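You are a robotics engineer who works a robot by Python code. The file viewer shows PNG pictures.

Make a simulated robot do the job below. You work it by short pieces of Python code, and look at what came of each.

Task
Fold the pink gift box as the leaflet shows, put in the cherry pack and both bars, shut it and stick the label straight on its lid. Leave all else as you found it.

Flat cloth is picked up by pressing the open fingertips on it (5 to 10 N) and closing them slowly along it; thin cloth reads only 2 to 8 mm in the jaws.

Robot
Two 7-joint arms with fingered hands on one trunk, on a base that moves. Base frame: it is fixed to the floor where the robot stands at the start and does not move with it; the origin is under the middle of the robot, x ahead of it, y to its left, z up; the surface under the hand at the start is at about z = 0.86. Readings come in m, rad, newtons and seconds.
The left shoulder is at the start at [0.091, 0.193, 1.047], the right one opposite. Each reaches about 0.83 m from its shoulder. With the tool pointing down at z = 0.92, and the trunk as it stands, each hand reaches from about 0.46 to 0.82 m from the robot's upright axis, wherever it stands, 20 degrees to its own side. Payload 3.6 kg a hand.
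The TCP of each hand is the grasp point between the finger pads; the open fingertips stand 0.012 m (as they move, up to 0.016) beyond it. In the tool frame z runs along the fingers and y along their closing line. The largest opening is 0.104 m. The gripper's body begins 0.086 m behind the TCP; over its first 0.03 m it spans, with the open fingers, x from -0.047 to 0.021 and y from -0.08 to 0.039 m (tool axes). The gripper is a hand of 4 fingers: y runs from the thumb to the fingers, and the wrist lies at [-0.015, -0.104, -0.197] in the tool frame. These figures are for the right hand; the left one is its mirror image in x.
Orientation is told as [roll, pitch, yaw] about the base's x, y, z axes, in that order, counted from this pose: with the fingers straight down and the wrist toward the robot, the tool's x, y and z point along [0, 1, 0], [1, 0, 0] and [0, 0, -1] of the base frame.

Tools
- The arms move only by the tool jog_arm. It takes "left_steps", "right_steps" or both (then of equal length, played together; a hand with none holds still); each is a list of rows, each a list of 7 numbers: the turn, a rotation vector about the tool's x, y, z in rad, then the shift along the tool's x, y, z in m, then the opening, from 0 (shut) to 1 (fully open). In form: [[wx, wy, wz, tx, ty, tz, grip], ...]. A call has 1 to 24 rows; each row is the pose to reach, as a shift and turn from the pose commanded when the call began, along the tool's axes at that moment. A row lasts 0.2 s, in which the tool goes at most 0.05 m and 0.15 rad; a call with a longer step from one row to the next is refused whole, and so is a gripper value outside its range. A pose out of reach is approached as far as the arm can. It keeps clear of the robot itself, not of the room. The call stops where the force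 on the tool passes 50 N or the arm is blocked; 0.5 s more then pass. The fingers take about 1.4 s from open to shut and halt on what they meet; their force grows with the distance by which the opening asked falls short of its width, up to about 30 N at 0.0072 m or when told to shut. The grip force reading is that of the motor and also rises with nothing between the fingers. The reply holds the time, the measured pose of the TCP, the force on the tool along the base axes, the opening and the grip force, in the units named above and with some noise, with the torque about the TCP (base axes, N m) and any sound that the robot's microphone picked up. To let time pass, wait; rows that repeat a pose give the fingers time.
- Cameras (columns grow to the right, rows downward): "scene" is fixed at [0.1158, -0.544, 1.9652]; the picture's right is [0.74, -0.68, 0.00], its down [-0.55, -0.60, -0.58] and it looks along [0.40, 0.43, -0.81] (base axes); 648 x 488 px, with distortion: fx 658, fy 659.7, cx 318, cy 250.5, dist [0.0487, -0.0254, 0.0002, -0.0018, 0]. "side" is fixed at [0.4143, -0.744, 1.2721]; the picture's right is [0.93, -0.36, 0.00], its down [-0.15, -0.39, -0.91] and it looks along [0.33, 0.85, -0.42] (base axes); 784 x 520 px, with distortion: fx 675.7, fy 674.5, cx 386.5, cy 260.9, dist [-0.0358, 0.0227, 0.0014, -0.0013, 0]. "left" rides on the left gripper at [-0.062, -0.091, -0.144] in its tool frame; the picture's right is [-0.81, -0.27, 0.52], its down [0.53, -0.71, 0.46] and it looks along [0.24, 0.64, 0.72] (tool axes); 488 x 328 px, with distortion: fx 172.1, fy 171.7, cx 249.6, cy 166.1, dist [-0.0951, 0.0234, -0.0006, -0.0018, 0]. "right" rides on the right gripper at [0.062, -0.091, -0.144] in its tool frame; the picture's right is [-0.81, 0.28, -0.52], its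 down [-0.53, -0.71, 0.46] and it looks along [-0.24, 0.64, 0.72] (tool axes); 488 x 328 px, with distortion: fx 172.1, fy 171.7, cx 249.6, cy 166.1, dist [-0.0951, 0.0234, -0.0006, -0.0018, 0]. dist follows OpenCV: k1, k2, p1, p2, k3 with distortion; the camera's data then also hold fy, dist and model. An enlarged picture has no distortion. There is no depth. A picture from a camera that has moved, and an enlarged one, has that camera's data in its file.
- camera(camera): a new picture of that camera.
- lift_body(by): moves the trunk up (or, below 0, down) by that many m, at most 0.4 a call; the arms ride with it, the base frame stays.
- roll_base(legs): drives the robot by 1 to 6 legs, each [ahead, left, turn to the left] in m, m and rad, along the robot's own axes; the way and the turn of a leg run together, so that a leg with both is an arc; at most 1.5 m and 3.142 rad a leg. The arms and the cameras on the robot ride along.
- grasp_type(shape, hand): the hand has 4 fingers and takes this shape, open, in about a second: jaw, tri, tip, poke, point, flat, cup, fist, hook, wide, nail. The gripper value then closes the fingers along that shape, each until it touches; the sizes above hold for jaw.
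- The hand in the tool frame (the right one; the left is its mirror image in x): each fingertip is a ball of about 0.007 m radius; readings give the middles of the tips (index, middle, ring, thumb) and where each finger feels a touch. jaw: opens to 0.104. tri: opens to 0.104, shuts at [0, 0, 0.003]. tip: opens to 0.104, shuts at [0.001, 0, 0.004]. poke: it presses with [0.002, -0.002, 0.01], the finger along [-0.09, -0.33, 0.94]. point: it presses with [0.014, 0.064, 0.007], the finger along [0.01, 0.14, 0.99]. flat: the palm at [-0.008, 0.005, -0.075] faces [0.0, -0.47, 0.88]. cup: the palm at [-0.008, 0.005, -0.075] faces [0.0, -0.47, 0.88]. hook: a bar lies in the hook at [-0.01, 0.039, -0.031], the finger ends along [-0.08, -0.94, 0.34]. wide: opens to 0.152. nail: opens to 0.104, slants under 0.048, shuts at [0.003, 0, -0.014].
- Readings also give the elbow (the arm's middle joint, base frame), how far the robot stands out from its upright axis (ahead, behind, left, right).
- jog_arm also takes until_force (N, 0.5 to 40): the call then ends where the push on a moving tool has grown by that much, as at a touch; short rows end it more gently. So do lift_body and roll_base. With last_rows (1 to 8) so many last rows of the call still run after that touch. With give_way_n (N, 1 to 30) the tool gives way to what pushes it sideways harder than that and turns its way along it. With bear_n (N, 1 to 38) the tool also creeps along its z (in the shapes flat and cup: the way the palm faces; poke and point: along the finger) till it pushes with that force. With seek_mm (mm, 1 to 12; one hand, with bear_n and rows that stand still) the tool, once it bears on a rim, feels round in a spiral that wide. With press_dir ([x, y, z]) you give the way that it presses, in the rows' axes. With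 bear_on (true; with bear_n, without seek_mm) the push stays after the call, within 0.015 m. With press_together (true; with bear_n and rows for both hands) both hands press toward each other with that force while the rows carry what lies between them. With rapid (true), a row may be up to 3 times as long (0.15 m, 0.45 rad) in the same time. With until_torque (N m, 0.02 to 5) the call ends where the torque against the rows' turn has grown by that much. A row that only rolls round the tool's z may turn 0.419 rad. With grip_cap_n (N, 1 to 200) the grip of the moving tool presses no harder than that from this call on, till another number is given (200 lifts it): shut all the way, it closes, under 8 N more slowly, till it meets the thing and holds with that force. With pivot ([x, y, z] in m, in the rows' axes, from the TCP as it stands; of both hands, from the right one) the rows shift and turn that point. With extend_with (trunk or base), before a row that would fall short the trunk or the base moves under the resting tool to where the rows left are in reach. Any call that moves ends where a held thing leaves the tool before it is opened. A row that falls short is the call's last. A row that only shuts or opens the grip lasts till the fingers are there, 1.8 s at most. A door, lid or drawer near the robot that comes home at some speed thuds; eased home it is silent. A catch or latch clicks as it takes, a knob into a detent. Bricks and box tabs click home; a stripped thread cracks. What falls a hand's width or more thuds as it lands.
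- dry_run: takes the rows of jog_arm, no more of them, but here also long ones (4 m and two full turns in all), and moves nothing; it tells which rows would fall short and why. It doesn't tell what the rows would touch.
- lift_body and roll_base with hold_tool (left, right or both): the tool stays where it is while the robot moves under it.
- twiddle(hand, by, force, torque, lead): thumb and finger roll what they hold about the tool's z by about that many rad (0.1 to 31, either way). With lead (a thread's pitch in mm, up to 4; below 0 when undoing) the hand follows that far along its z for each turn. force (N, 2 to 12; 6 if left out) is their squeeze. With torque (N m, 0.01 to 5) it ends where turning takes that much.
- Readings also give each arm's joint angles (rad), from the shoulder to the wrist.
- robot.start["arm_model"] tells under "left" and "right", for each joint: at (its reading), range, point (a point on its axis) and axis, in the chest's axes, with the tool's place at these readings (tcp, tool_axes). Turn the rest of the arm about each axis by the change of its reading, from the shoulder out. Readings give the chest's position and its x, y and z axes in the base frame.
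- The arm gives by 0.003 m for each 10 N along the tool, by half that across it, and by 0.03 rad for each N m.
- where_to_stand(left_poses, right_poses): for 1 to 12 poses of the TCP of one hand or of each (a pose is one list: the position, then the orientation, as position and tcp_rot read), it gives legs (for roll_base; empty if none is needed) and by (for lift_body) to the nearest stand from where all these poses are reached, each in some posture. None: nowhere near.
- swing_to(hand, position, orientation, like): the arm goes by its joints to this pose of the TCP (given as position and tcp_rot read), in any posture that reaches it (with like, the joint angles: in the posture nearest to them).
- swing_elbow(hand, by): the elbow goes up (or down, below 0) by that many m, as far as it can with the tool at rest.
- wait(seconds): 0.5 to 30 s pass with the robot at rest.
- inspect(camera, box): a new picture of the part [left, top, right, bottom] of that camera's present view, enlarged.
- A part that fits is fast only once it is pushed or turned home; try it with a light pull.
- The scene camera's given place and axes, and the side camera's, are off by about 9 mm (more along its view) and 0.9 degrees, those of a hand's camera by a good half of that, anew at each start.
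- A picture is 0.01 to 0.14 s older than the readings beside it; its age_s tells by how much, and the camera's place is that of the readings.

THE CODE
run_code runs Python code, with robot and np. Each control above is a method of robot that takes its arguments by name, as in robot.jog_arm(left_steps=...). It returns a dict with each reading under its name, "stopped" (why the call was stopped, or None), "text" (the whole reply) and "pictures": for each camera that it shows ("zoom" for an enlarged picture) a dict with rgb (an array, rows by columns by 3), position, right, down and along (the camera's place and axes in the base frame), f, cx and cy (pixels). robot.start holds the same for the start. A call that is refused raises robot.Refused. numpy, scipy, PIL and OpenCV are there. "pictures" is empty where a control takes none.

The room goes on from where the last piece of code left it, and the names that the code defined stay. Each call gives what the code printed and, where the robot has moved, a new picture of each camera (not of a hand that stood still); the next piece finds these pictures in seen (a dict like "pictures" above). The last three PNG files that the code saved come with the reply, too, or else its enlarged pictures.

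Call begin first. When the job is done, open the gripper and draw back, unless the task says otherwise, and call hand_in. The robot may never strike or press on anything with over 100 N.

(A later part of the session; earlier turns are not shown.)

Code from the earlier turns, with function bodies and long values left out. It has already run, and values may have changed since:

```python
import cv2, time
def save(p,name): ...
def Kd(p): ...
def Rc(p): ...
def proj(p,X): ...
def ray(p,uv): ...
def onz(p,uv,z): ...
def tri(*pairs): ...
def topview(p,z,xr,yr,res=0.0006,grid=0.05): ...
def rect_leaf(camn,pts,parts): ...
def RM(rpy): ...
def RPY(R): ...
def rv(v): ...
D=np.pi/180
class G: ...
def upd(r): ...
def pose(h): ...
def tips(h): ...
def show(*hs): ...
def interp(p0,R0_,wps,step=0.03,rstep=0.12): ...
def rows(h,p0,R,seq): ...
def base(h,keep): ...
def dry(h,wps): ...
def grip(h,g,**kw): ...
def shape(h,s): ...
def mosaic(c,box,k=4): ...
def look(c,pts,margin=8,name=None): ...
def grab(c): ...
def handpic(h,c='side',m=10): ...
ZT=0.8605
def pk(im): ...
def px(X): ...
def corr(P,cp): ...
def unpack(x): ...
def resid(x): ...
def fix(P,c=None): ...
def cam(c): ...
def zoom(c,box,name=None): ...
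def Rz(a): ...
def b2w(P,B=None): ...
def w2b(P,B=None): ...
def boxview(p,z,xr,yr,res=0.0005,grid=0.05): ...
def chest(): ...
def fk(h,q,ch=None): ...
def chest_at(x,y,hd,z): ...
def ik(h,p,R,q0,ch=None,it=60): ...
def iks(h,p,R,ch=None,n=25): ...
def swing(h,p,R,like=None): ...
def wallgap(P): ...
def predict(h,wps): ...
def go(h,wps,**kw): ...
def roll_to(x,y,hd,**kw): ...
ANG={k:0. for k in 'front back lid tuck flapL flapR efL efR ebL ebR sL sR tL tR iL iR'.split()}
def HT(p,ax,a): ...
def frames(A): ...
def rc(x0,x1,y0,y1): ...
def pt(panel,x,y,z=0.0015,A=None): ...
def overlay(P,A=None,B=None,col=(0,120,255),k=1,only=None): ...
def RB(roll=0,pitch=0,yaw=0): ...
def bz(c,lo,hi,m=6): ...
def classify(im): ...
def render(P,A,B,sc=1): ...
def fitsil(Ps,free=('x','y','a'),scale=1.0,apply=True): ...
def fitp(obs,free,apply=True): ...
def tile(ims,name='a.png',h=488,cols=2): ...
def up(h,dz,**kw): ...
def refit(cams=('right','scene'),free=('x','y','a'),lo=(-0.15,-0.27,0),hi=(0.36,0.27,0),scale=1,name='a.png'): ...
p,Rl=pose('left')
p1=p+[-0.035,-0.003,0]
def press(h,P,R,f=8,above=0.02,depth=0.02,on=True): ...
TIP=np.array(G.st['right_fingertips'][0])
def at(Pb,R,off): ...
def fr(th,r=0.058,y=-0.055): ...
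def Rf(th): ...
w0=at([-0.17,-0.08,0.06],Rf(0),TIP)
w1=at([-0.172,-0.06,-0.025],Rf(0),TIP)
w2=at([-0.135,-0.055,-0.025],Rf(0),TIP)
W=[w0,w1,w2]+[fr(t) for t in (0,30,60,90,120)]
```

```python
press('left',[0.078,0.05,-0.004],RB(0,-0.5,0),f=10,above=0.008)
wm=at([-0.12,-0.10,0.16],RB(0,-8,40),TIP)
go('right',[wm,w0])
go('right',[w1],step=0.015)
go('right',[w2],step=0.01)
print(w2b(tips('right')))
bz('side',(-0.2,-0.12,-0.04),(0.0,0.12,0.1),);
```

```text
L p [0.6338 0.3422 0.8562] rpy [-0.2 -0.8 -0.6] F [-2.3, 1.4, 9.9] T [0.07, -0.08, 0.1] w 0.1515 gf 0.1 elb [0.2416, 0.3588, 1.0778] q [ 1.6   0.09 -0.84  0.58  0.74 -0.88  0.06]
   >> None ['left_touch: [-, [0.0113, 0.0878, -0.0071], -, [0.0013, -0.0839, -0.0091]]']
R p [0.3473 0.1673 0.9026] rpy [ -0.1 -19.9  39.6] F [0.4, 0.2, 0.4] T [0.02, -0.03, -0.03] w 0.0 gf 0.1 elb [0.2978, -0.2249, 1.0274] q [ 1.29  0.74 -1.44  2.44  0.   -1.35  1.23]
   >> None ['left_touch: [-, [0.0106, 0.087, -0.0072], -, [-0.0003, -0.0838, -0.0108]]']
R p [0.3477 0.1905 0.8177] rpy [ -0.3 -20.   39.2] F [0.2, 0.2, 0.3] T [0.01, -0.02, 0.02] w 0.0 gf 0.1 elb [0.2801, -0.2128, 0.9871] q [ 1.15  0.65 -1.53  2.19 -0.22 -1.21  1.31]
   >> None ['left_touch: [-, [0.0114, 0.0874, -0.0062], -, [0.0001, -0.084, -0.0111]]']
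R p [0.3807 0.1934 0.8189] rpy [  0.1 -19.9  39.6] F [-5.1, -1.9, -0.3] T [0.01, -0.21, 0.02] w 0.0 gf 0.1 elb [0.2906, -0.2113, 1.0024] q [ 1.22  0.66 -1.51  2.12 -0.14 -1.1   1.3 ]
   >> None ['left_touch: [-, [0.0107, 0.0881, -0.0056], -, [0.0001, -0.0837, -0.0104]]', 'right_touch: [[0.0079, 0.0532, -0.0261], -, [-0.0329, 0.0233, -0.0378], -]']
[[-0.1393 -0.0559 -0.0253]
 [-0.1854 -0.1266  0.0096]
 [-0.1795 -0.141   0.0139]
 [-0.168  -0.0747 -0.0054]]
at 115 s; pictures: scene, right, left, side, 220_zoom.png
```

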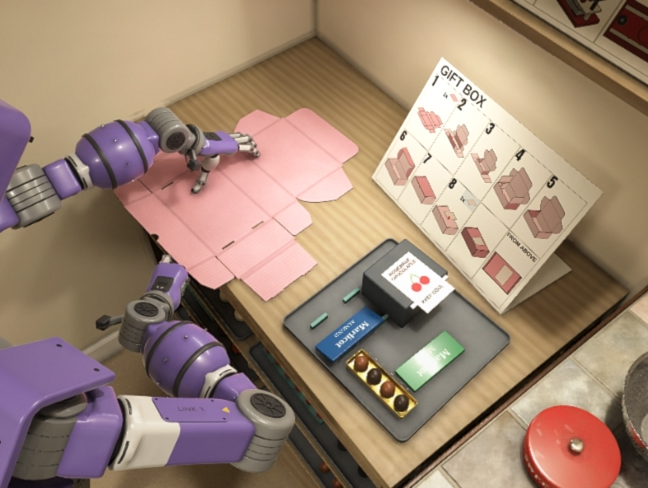

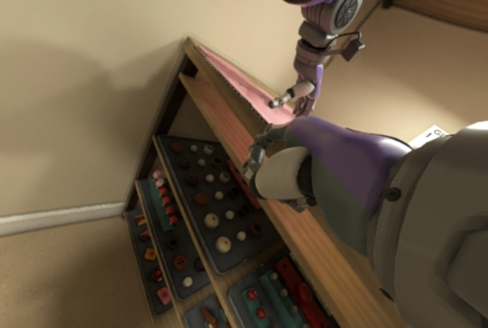

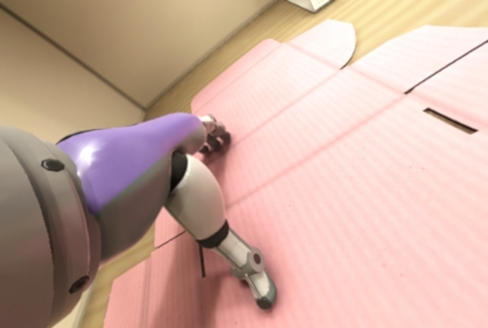

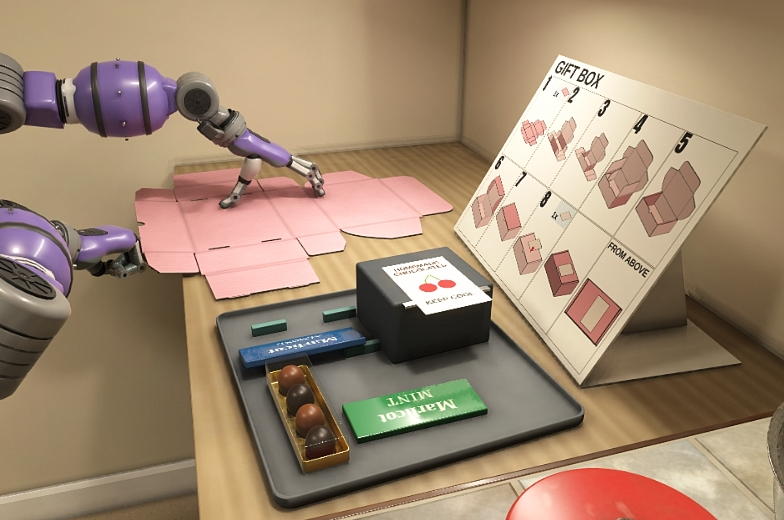

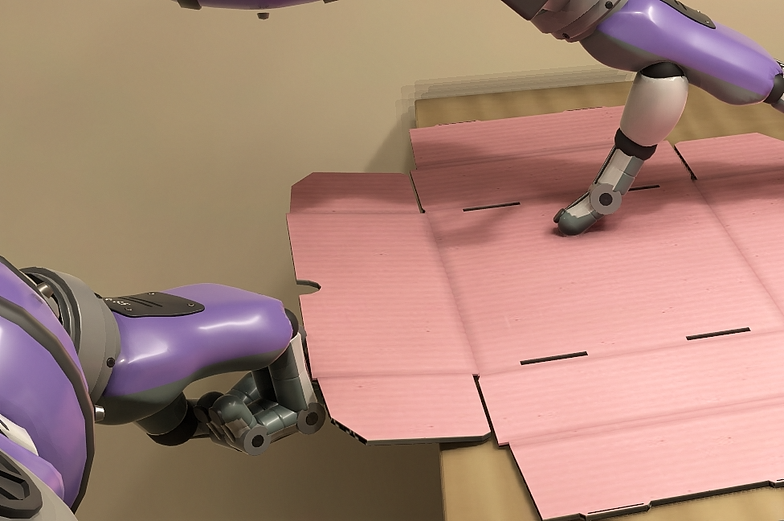

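```python
p,R=pose('right'); go('right',[(p+[-0.025,0,0],R)],step=0.01)
refit(('scene','side'))
def Rf(th): return RB(0,np.interp(th,[0,120],[-35,-10]),np.interp(th,[0,120],[18,30]))
w1=at([-0.16,-0.055,-0.022],Rf(0),TIP); w2=at([-0.141,-0.055,-0.02],Rf(0),TIP)
W=[w1,w2]+[fr(t) for t in (0,30,60,90,120)]
print(predict('right',W[:2]),predict('right',W)); dry('right',W)
```

```text
R p [0.3576 0.1937 0.8194] rpy [  0.2 -19.9  39.6] F [0.5, 0.1, -0.3] T [0.0, 0.01, -0.02] w 0.096 gf 0.0 elb [0.2828, -0.2081, 0.9919] q [ 1.17  0.65 -1.52  2.17 -0.19 -1.17  1.31]
   >> None ['left_touch: [-, [0.0107, 0.0872, -0.0061], -, [-0.0002, -0.0837, -0.0093]]']
fit B [0.5556 0.2929] 0.3 {}
{'ok': True, 'gap': np.float64(0.506), 'margin': np.float64(0.37), 'q': array([ 0.97,  0.41, -1.52,  1.95, -0.72, -1.48,  1.54]), 'elb': array([ 0.24, -0.15,  0.94])} {'ok': True, 'gap': np.float64(0.505), 'margin': np.float64(0.32), 'q': array([ 1.35,  0.53, -1.15,  2.02,  0.36, -1.39,  1.01]), 'elb': array([ 0.32, -0.17,  1.03])}
every row is in reach
right fingertips at the last pose, as now bent (base frame): [[0.503, 0.24, 0.921], [0.447, 0.18, 0.965], [0.452, 0.165, 0.969], [0.47, 0.226, 0.942]]
at 117 s; pictures: scene, right, side, a.png
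```

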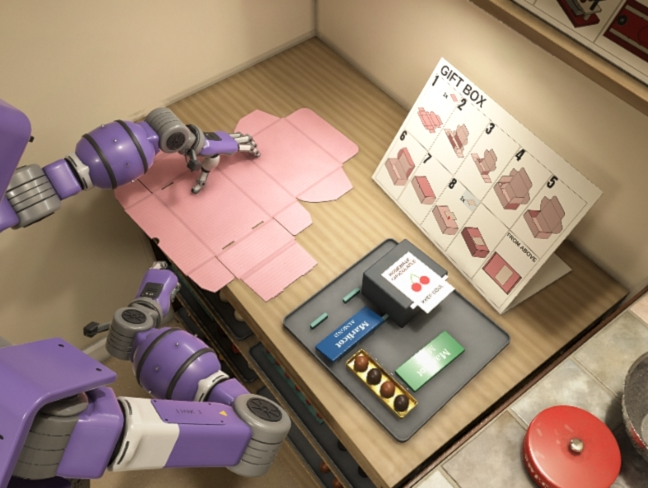

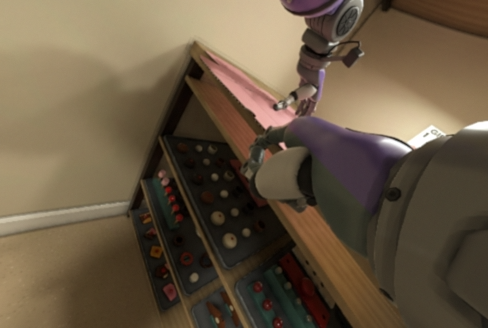

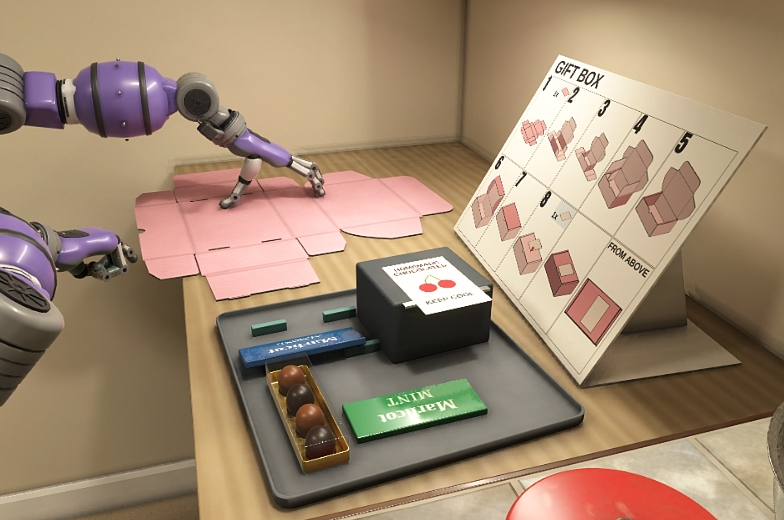

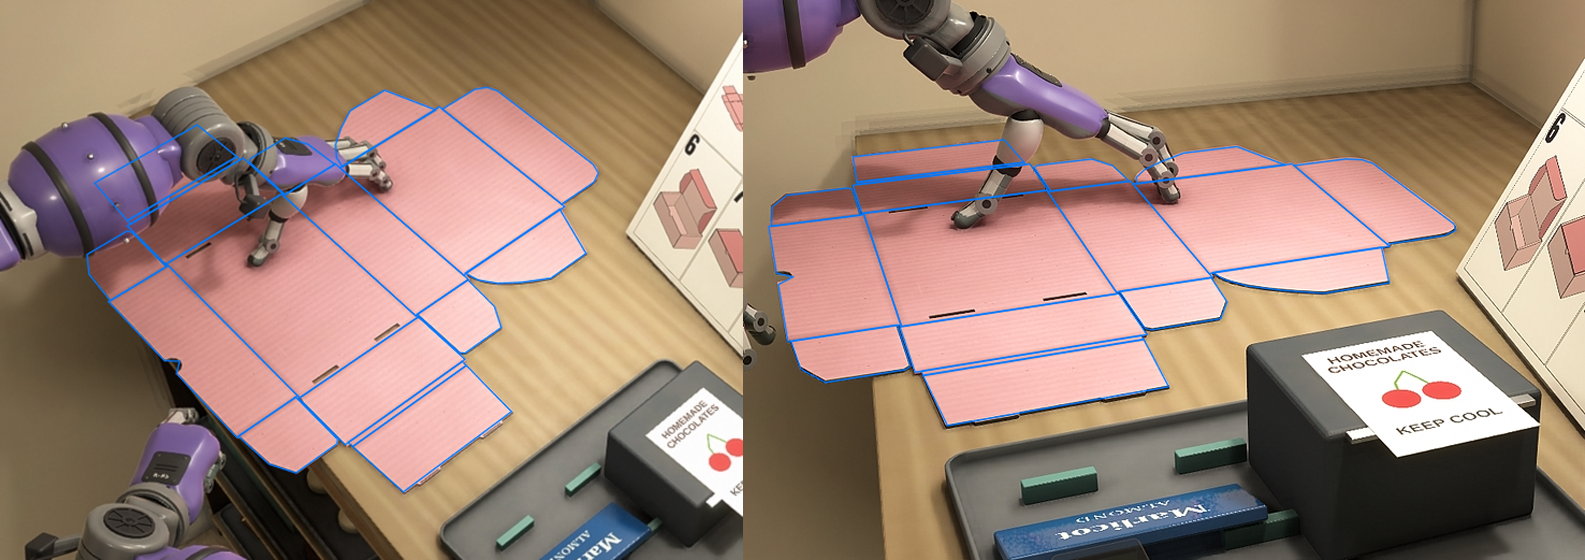

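```python
def fmean(h,t=0.6):
    upd(robot.wait(seconds=t)); return np.array(G.st[h+'_contact_force'])
go('right',[w1],step=0.015); f0=fmean('right'); print('f0',f0)
go('right',[w2],step=0.008)
prev=-10
for t in (5,20,45,90):
    go('right',[fr(a,r=np.interp(a,[0,30],[0.065,0.058])) for a in np.arange(prev+5,t+1,5)],step=0.01,quiet=True); prev=t
    print(t,fmean('right')-f0,G.st.get('right_touch'),G.st['stopped'],G.st['left_contact_force'])
ANG['front']=90
refit(('scene','side'),free=None,lo=(-0.15,-0.2,0),hi=(0.1,0.2,0.1));
```

```text
R p [0.3505 0.2084 0.8076] rpy [  0.3 -35.   18. ] F [0.1, 0.2, 0.0] T [-0.01, -0.02, -0.03] w 0.096 gf 0.0 elb [0.2317, -0.1491, 0.9334] q [ 0.96  0.4  -1.56  1.98 -0.74 -1.53  1.55]
   >> None ['left_touch: [-, [0.0108, 0.0867, -0.0063], -, [0.0006, -0.0835, -0.0091]]']
f0 [-0.4  0.4  0.5]
R p [0.3695 0.2094 0.808 ] rpy [  0.1 -34.8  18.3] F [-0.2, -0.1, -0.2] T [-0.01, 0.01, 0.02] w 0.096 gf 0.2 elb [0.2402, -0.1495, 0.9363] q [ 0.98  0.41 -1.53  1.96 -0.71 -1.49  1.55]
   >> None ['left_touch: [-, [0.0103, 0.087, -0.0055], -, [0.0003, -0.0833, -0.0091]]', 'right_touch: [[0.0118, 0.0676, -0.019], -, -, -]']
5 [-1.5 -1.7 -2.6] [[0.012, 0.0663, -0.019], None, None, None] None [2.2, -0.3, 11.4]
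20 [-4.7 -1.8 -3.6] [[0.0119, 0.0662, -0.0198], None, None, None] None [4.0, 0.2, 10.0]
45 [-1.5 -0.7 -4.2] [[0.011, 0.0642, -0.0194], None, None, None] None [3.3, -0.3, 8.4]
90 [-2.7 -0.9 -2.5] [[0.0106, 0.072, 0.0042], None, None, None] None [0.2, 0.0, 10.2]
at 128 s; pictures: scene, right, side, a.png
```

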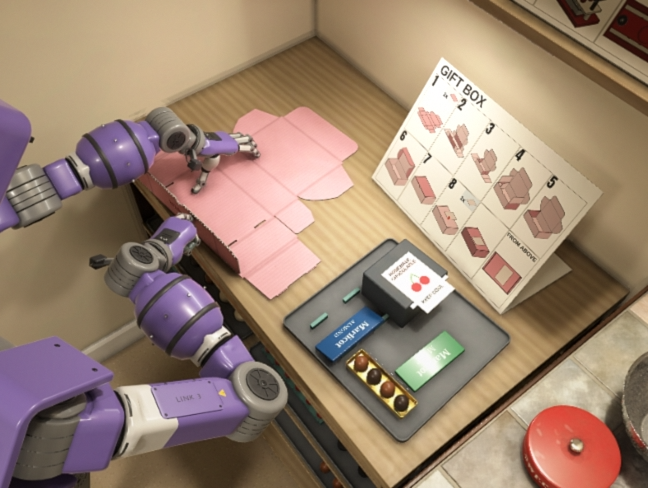

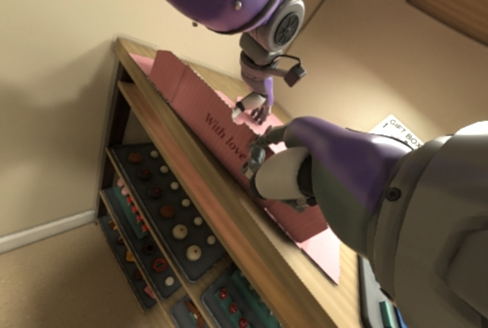

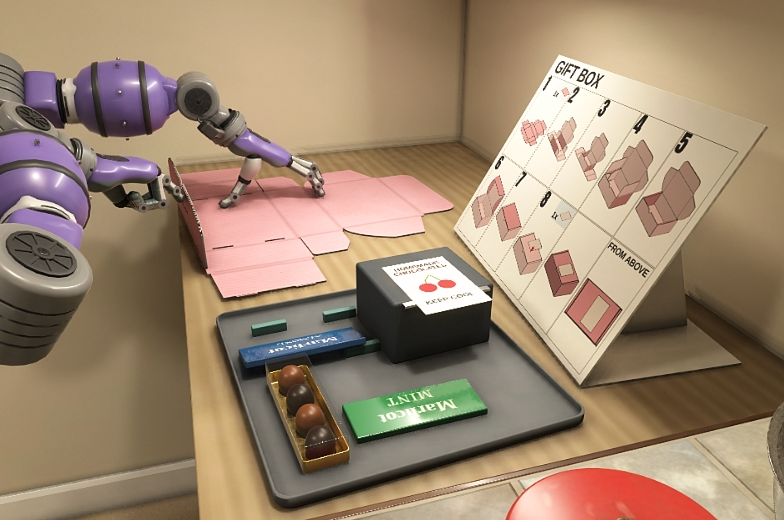

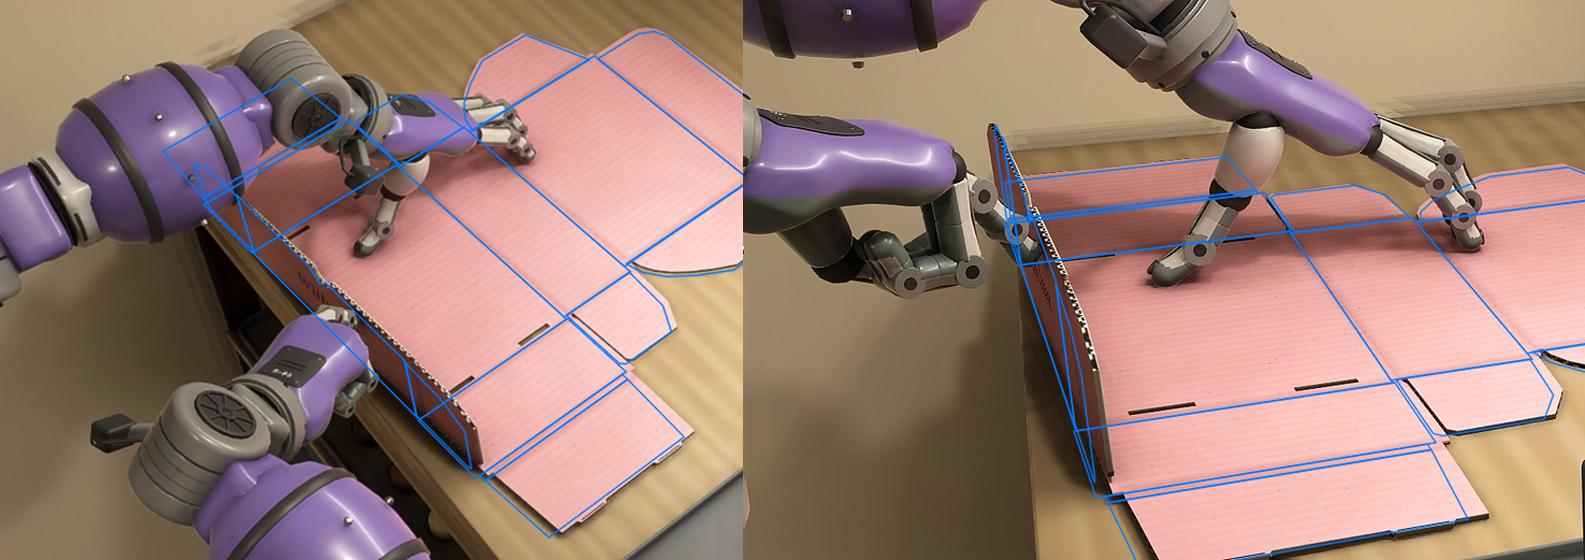

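```python
p,Rl=pose('left'); go('left',[(p,Rl)]*3,bear_n=16,bear_on=True)
LO,HI=(-0.15,-0.27,0),(0.25,0.2,0.08)
refit(('scene','side'),free=('x','y','a','front'),lo=LO,hi=HI,scale=0.5,name='a.png')
go('right',[fr(a) for a in (75,60,45)]+[at([-0.15,-0.055,0.05],Rf(45),TIP)],step=0.01,quiet=True); fmean('right',1.5)
ANG['front']=60
refit(('scene','side'),free=('front',),lo=LO,hi=HI,scale=1,name='b.png');
```

```text
L p [0.6369 0.3411 0.8537] rpy [-0.2 -1.5 -0.3] F [-2.7, -1.4, 15.1] T [0.12, -0.31, 0.26] w 0.1515 gf 0.1 elb [0.2386, 0.3595, 1.0786] q [ 1.59  0.09 -0.84  0.59  0.73 -0.87  0.08]
   >> None ['left_touch: [-, [0.0111, 0.0868, -0.0058], -, [0.0, -0.0853, -0.0113]]', 'right_touch: [[0.0105, 0.0701, 0.0044], -, -, -]']
fit B [0.5593 0.2916] 1.4 {'front': np.float64(86.3)}
fit B [0.5593 0.2916] 1.4 {'front': np.float64(58.3)}
at 134 s; pictures: scene, right, side, a.png, b.png
```

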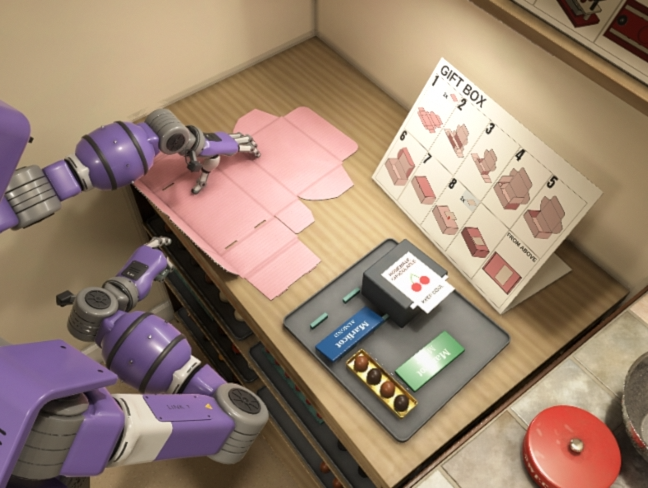

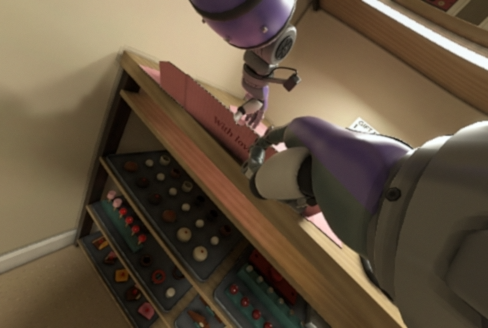

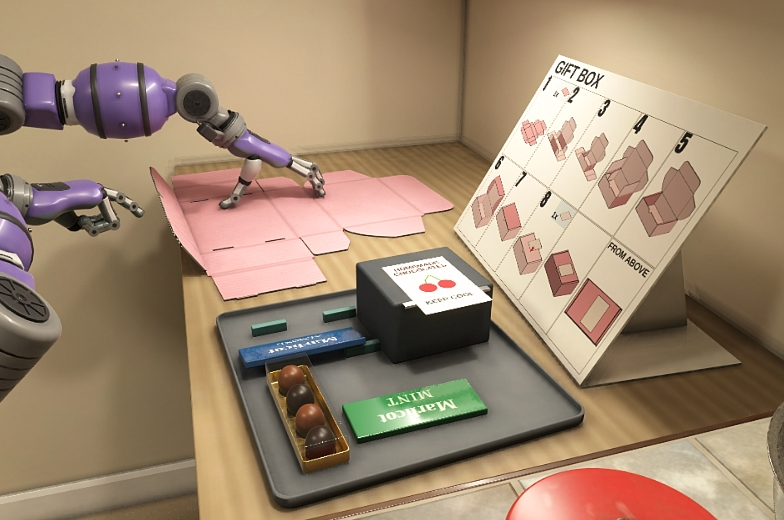

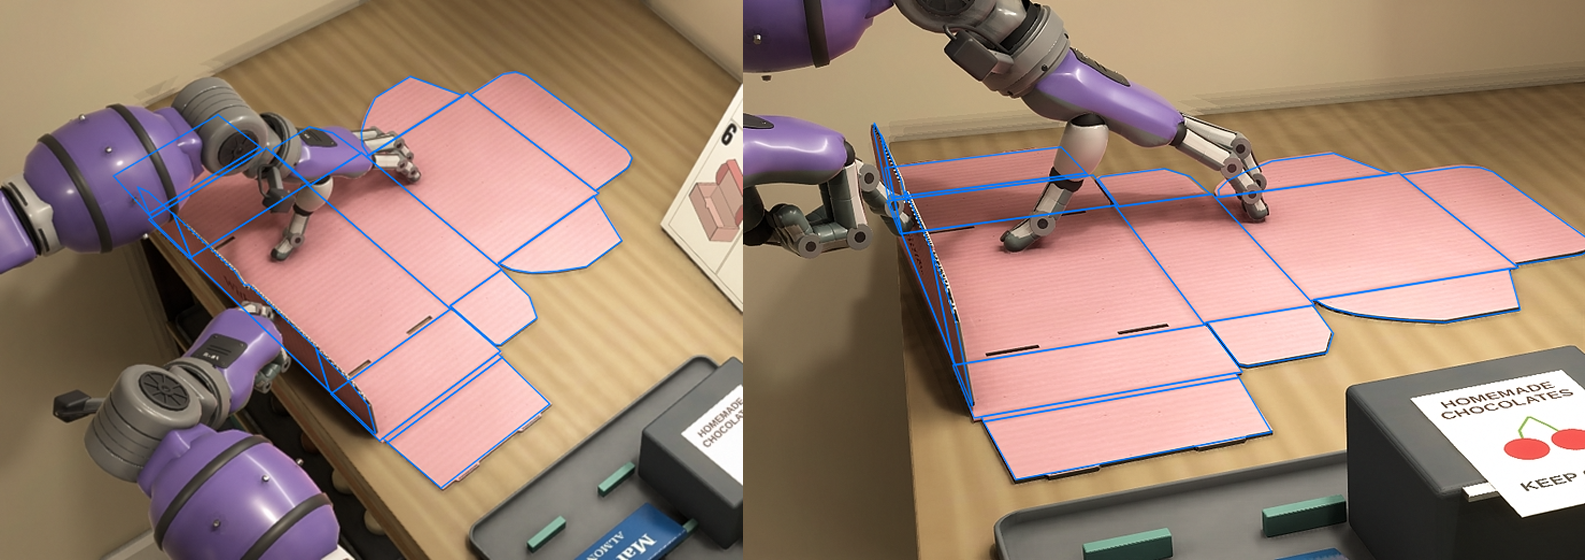

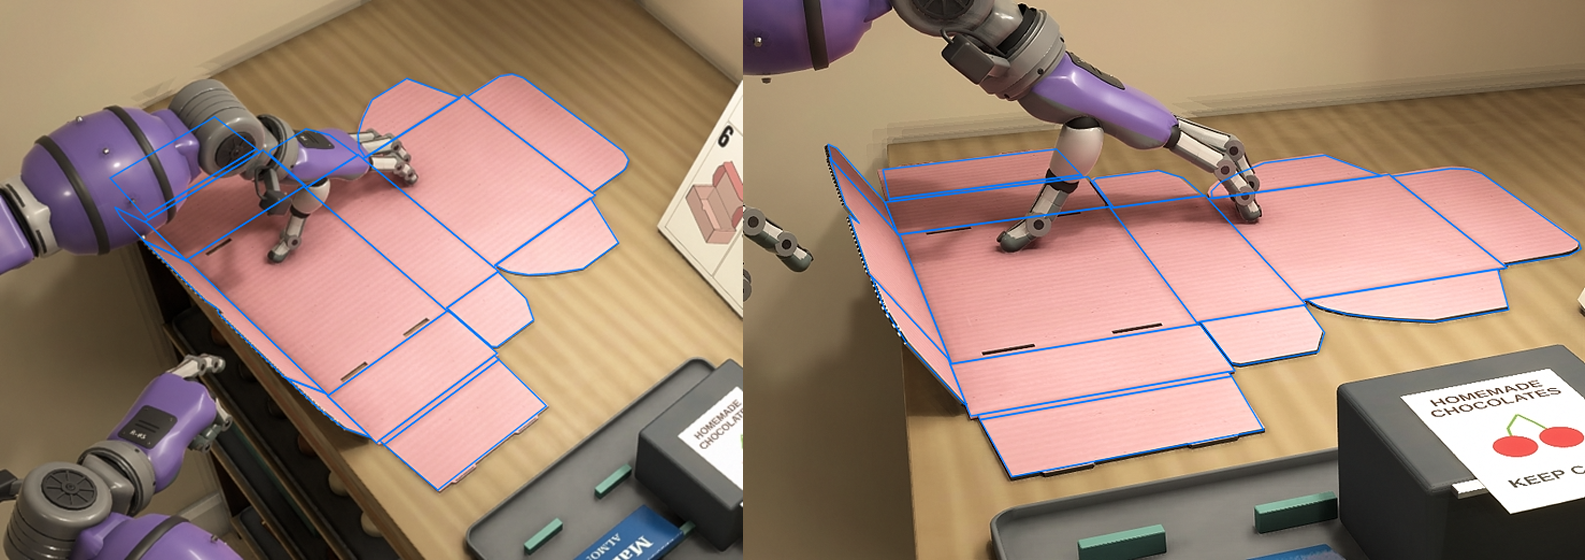

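```python
go('right',[fr(a) for a in np.arange(55,123,6)]+[fr(122)],step=0.01); print(fmean('right',1.0))
ANG['front']=118
refit(('scene','side'),free=('x','y','a','front'),lo=LO,hi=HI,scale=0.5,name='a.png')
go('right',[fr(a) for a in (110,100,90,80,70)],step=0.01,quiet=True); fmean('right',1.5)
ANG['front']=88
refit(('scene','side'),free=('front',),lo=LO,hi=HI,scale=0.5,name='b.png');
```

```text
R p [0.4647 0.1951 0.9105] rpy [ 0.1 -9.9 32. ] F [-3.9, 0.7, -1.7] T [-0.04, 0.05, 0.23] w 0.0 gf 0.1 elb [0.3253, -0.1728, 1.0294] q [ 1.37  0.56 -1.16  2.01  0.4  -1.34  0.99]
   >> None ['left_touch: [-, [0.0104, 0.0879, -0.0066], -, [0.0002, -0.0844, -0.0103]]', 'right_touch: [[0.0108, 0.0694, 0.0048], -, -, -]']
[-4.6  0.4 -1.6]
fit B [0.5588 0.2907] 1.8 {'front': np.float64(117.7)}
fit B [0.5588 0.2907] 1.8 {'front': np.float64(76.4)}
at 143 s; pictures: scene, right, side, a.png, b.png
```

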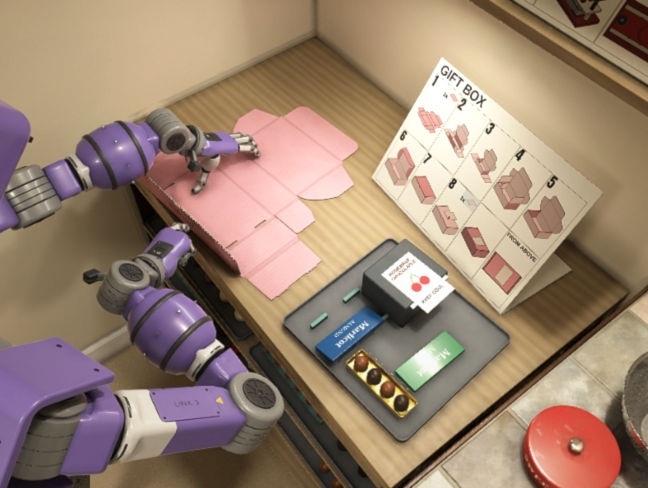

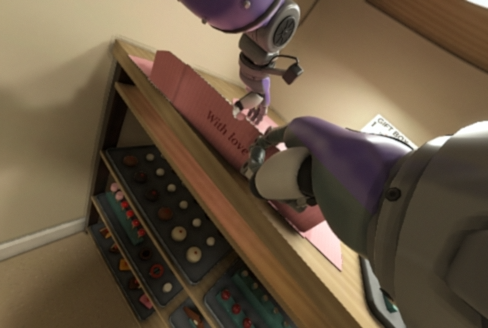

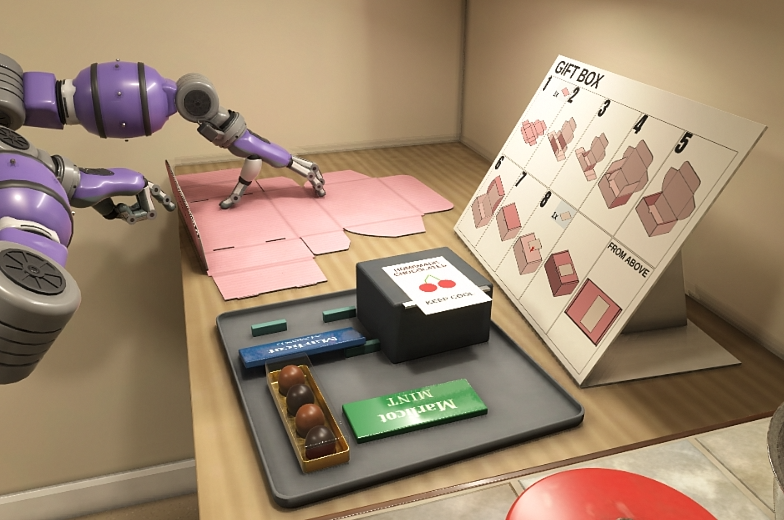

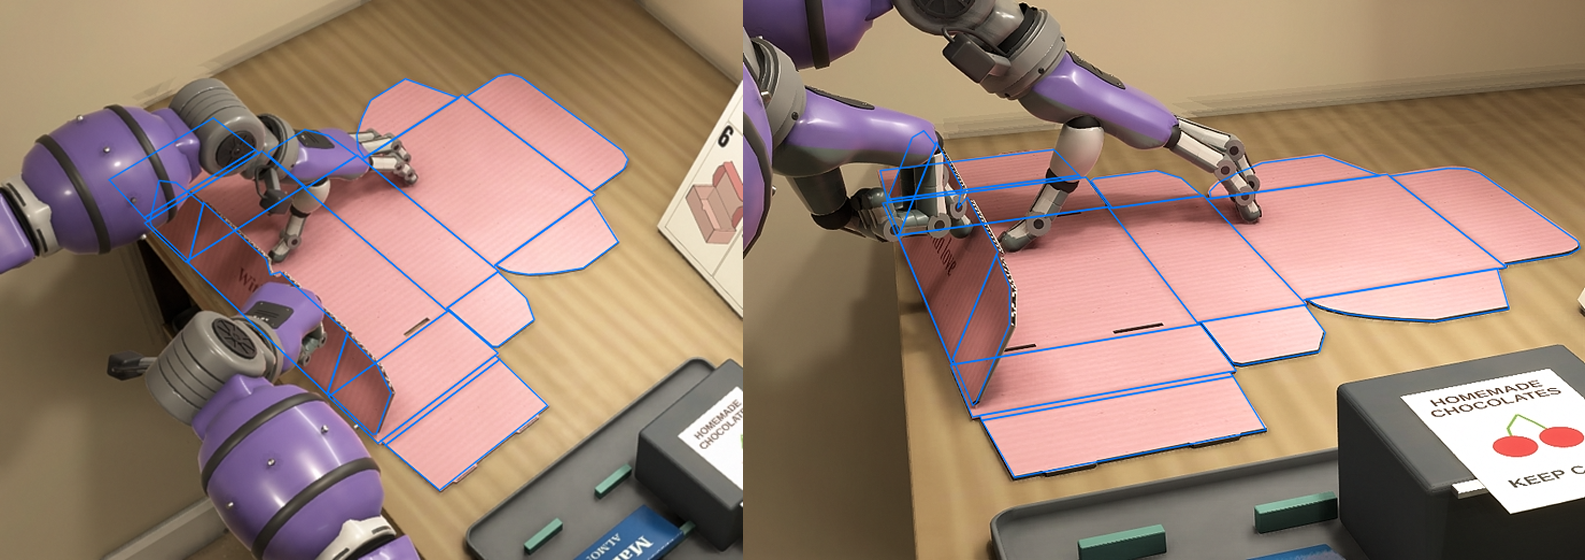

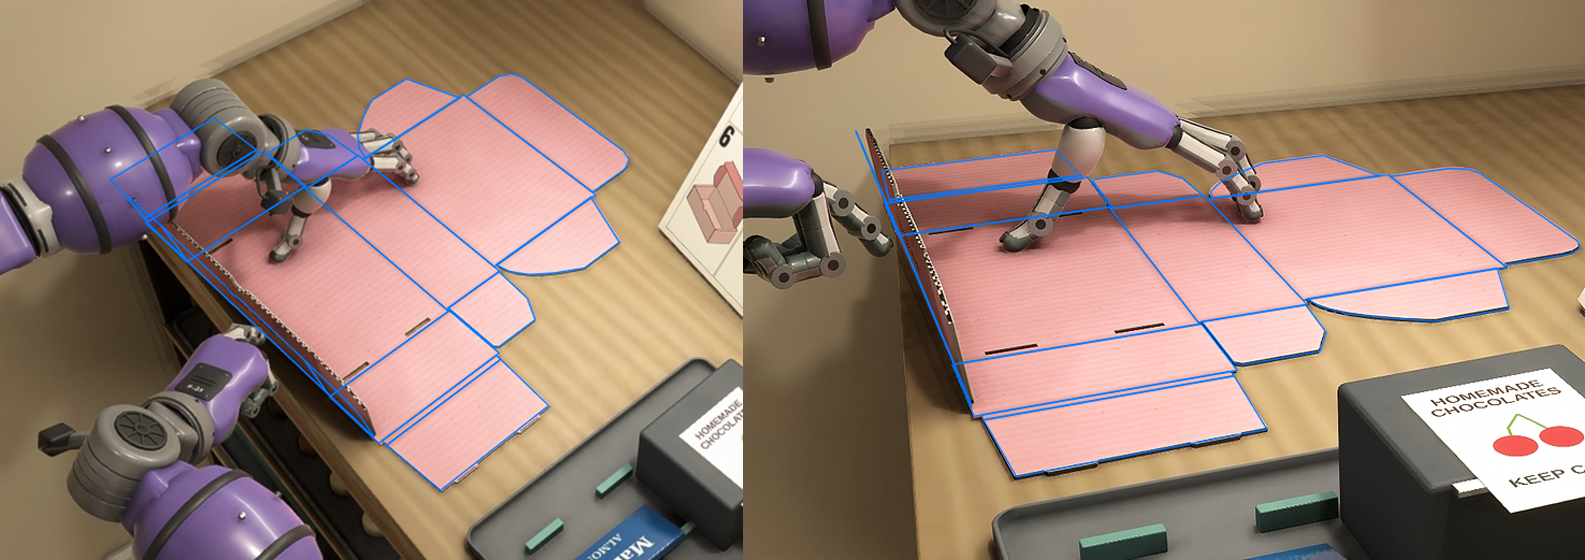

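```python
def tile(ims,name='a.png',h=488,cols=2,Ps=None):
    ims=[i['rgb'] if isinstance(i,dict) else i for i in ims]
    ims=[cv2.resize(i,(int(i.shape[1]*h/i.shape[0]),h),interpolation=cv2.INTER_CUBIC) for i in ims]
    rws=[np.hstack(ims[i:i+cols]) for i in range(0,len(ims),cols)]; W=max(r.shape[1] for r in rws)
    save(np.vstack([np.pad(r,((0,0),(0,W-r.shape[1]),(0,0))) for r in rws]),name)
    if Ps:
        G.tm=getattr(G,'tm',{}); L=[]
        for i,(im,P) in enumerate(zip(ims,Ps)):
            L.append((sum(j.shape[1] for j in ims[i//cols*cols:i]),i//cols*h,im.shape[1],h,P))
        G.tm[name]=L
def tp(u,v,name='a.png'):
    for x,y,w,h,P in G.tm[name]:
        if x<=u<x+w and y<=v<y+h:
            s=P['rgb'].shape[0]/h; return P,((u-x+0.5)*s-0.5,(v-y+0.5)*s-0.5)
def ob(panel,xy,u,v,name='a.png'):
    P,uv=tp(u,v,name); return (P,panel,xy,np.array(uv))
def refit(cams=('right','scene'),free=('x','y','a'),lo=(-0.15,-0.27,0),hi=(0.36,0.27,0),scale=1,name='a.png',ov=True):
    Ps=[bz(c,lo,hi) for c in cams]
    if free: fitsil(Ps,free,scale)
    G.Ps=Ps; redraw(name,ov); return Ps
def redraw(name='a.png',ov=True):
    tile([overlay(P,k=2 if P['cam'] in('left','right') else 1) if ov else P for P in G.Ps],name,h=560,Ps=G.Ps)
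go('right',[fr(a,r=0.056) for a in np.arange(78,134,6)]+[fr(134,r=0.056)],step=0.01); print(fmean('right',1.0))
ANG['front']=130
refit(('scene','side'),free=None,lo=(-0.12,-0.2,0),hi=(0.05,0.2,0.08),name='b.png')
go('right',[fr(a) for a in (120,110,100,90,80,70)],step=0.01,quiet=True); fmean('right',3)
ANG['front']=90
refit(('scene','side'),free=None,lo=(-0.12,-0.2,0),hi=(0.05,0.2,0.08));
```

```text
R p [0.4724 0.1921 0.9038] rpy [ -0.1 -10.1  32. ] F [-4.8, -1.2, 0.5] T [0.08, -0.1, 0.18] w 0.0957 gf 0.0 elb [0.3269, -0.1724, 1.0306] q [ 1.37  0.56 -1.17  1.97  0.39 -1.3   0.98]
   >> None ['left_touch: [-, [0.0113, 0.0869, -0.0065], -, [0.0, -0.084, -0.0105]]', 'right_touch: [[0.0109, 0.0677, 0.0048], -, -, -]']
[-5.3 -0.6 -0.1]
at 152 s; pictures: scene, side, b.png, a.png
```

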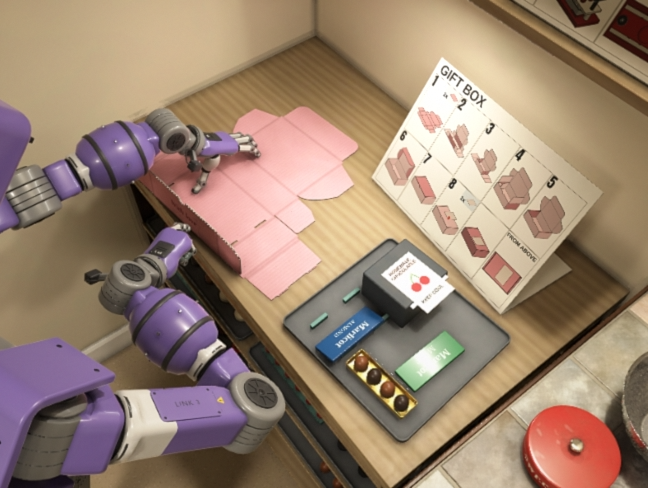

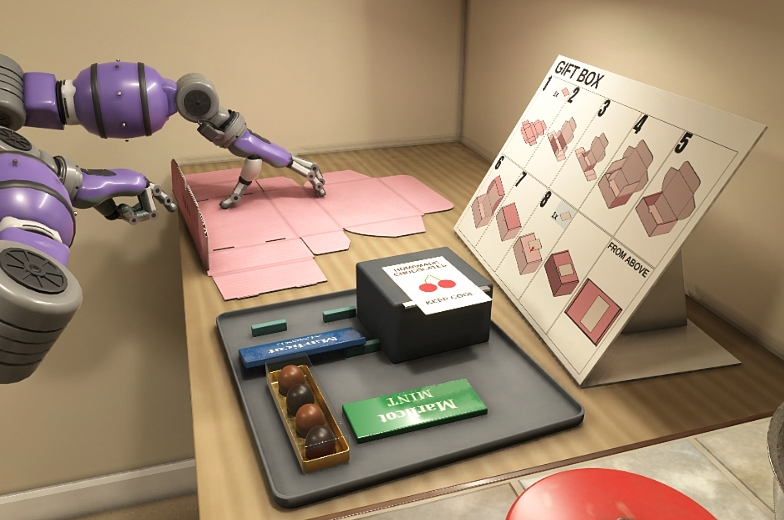

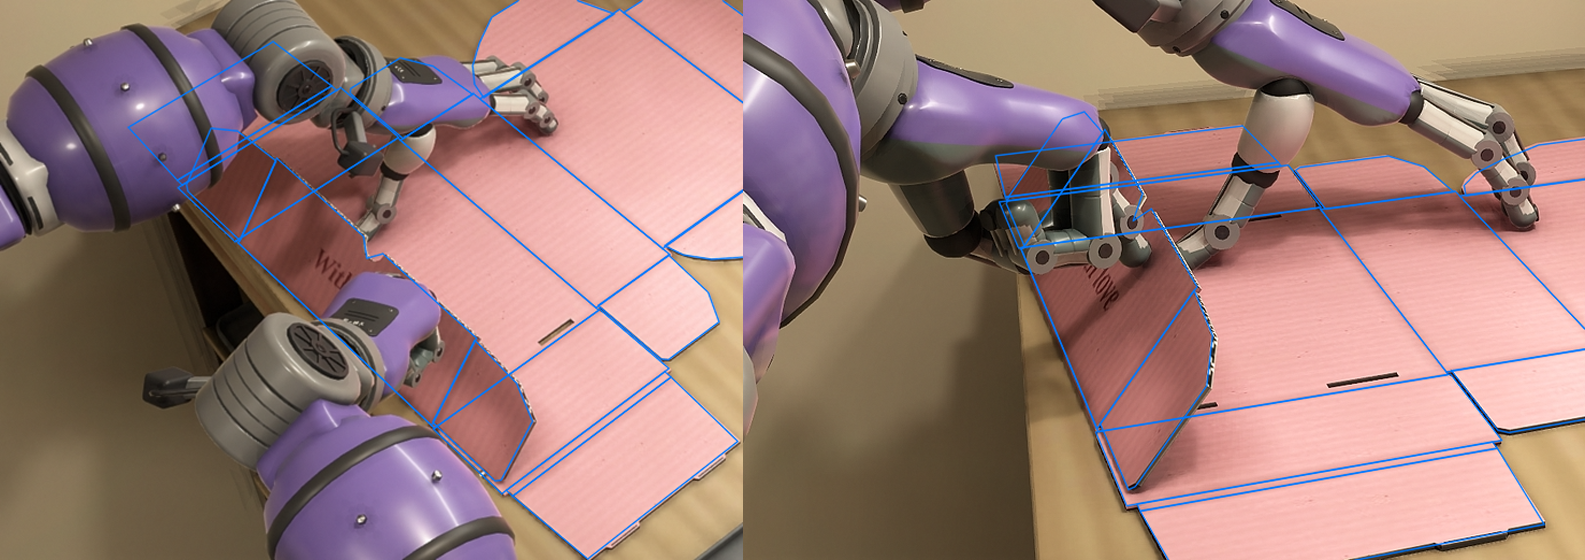

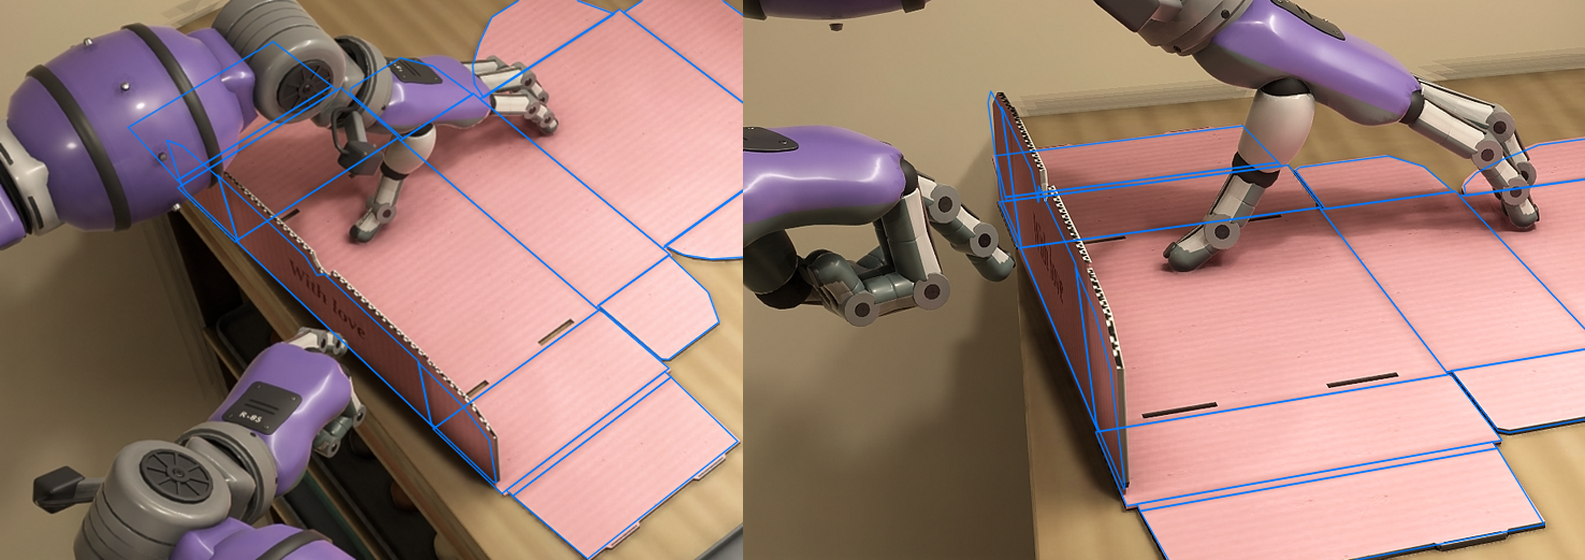

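```python
ANG['front']=93
_show=show
def show(*hs):
    s=G.st
    for h in hs or ('left','right'):
        p,R=pose(h)
        print(h[0].upper(),'box',np.round(w2b(p),4),'rpyB',np.round(RPY(Rz(-G.B[2])@R)/D,1),'F',s[h+'_contact_force'],'w',s[h+'_grip_width'],'gf',s[h+'_grip_force'],'elb',np.round(s[h+'_elbow'],2),'q',np.round(s[h+'_joint angles'],2),'touch',G.last.get(h+'_touch'))
    ex=[l for l in s['text'].split('\n') if any(w in l.lower() for w in ('sound','short','heard','click','thud','feel','micro','crack'))]
    if s.get('stopped') or ex: print('   >>',s.get('stopped'),ex)
go('right',[at([-0.13,-0.1,0.12],RB(0,-10,30),TIP),([0.50,0.0,1.06],RM([0,0,35*D]))])
up('left',0.12); shape('left','jaw')
roll_to(0.04,0.06,20*D,hold_tool='both')
Rl=RB(0,0,0)
go('left',[(b2w([-0.072,0.02,0.12]),Rl,0.6),(b2w([-0.072,0.02,0.045]),Rl,0.6)],step=0.02)
grip('left',0.0,grip_cap_n=12); show('left'); print(w2b(tips('left')))
refit(('scene','side'),free=('x','y','a'),scale=0.5);
```

```text
R box [-0.0657 -0.29    0.198 ] rpyB [ 0.4 -0.2 33.4] F [0.6, -0.6, 0.0] w 0.0957 gf 0.0 elb [ 0.3  -0.3   1.13] q [ 1.54  1.03 -0.75  2.04  1.2  -1.46  0.5 ] touch None
L box [0.0766 0.0499 0.1022] rpyB [-0.3 -0.3 -2.5] F [0.7, 0.0, -0.1] w 0.1516 gf 0.1 elb [0.24 0.38 1.11] q [ 1.7   0.15 -0.8   0.8   0.74 -1.16  0.14] touch None
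base [0.043, 0.0624, 0.348] [0.733, 0.26, 0.354, 0.557] None
L box [0.0781 0.0491 0.1029] rpyB [-0.2 -0.4 -2.5] F [1.0, 0.2, -0.2] w 0.096 gf 0.0 elb [0.27 0.44 1.07] q [ 1.53  0.34 -0.82  1.36  0.73 -1.34  0.34] touch None
R box [-0.0636 -0.2873  0.1975] rpyB [ 0.1  0.  33.1] F [-0.6, -0.2, 0.3] w 0.0957 gf 0.1 elb [ 0.37 -0.34  1.15] q [ 1.45  1.25 -0.66  2.42  1.25 -1.48  0.78] touch None
L box [-0.072   0.0205  0.0447] rpyB [-0.2  0.1 -0.1] F [0.0, 0.3, 0.4] w 0.0616 gf 0.0 elb [0.16 0.48 1.  ] q [ 1.17  0.61 -0.83  2.06  0.58 -1.48  0.68] touch None
L box [-0.0719  0.0204  0.0448] rpyB [-0.2 -0.1 -0.1] F [0.2, 0.8, 0.2] w 0.0 gf 11.9 elb [0.16 0.48 1.  ] q [ 1.17  0.61 -0.83  2.06  0.58 -1.48  0.68] touch [[-0.0064, -0.0023, 0.0031], [0.0111, -0.0023, 0.0035], [0.0273, -0.0017, 0.0022], [0.0002, -0.0055, 0.0029]]
[[-0.0688  0.0146  0.0401]
 [-0.0681  0.0317  0.0414]
 [-0.0686  0.0485  0.0433]
 [-0.0834  0.0206  0.0419]]
fit B [0.5587 0.2909] 1.8 {}
at 165 s; pictures: scene, right, left, side, a.png
```

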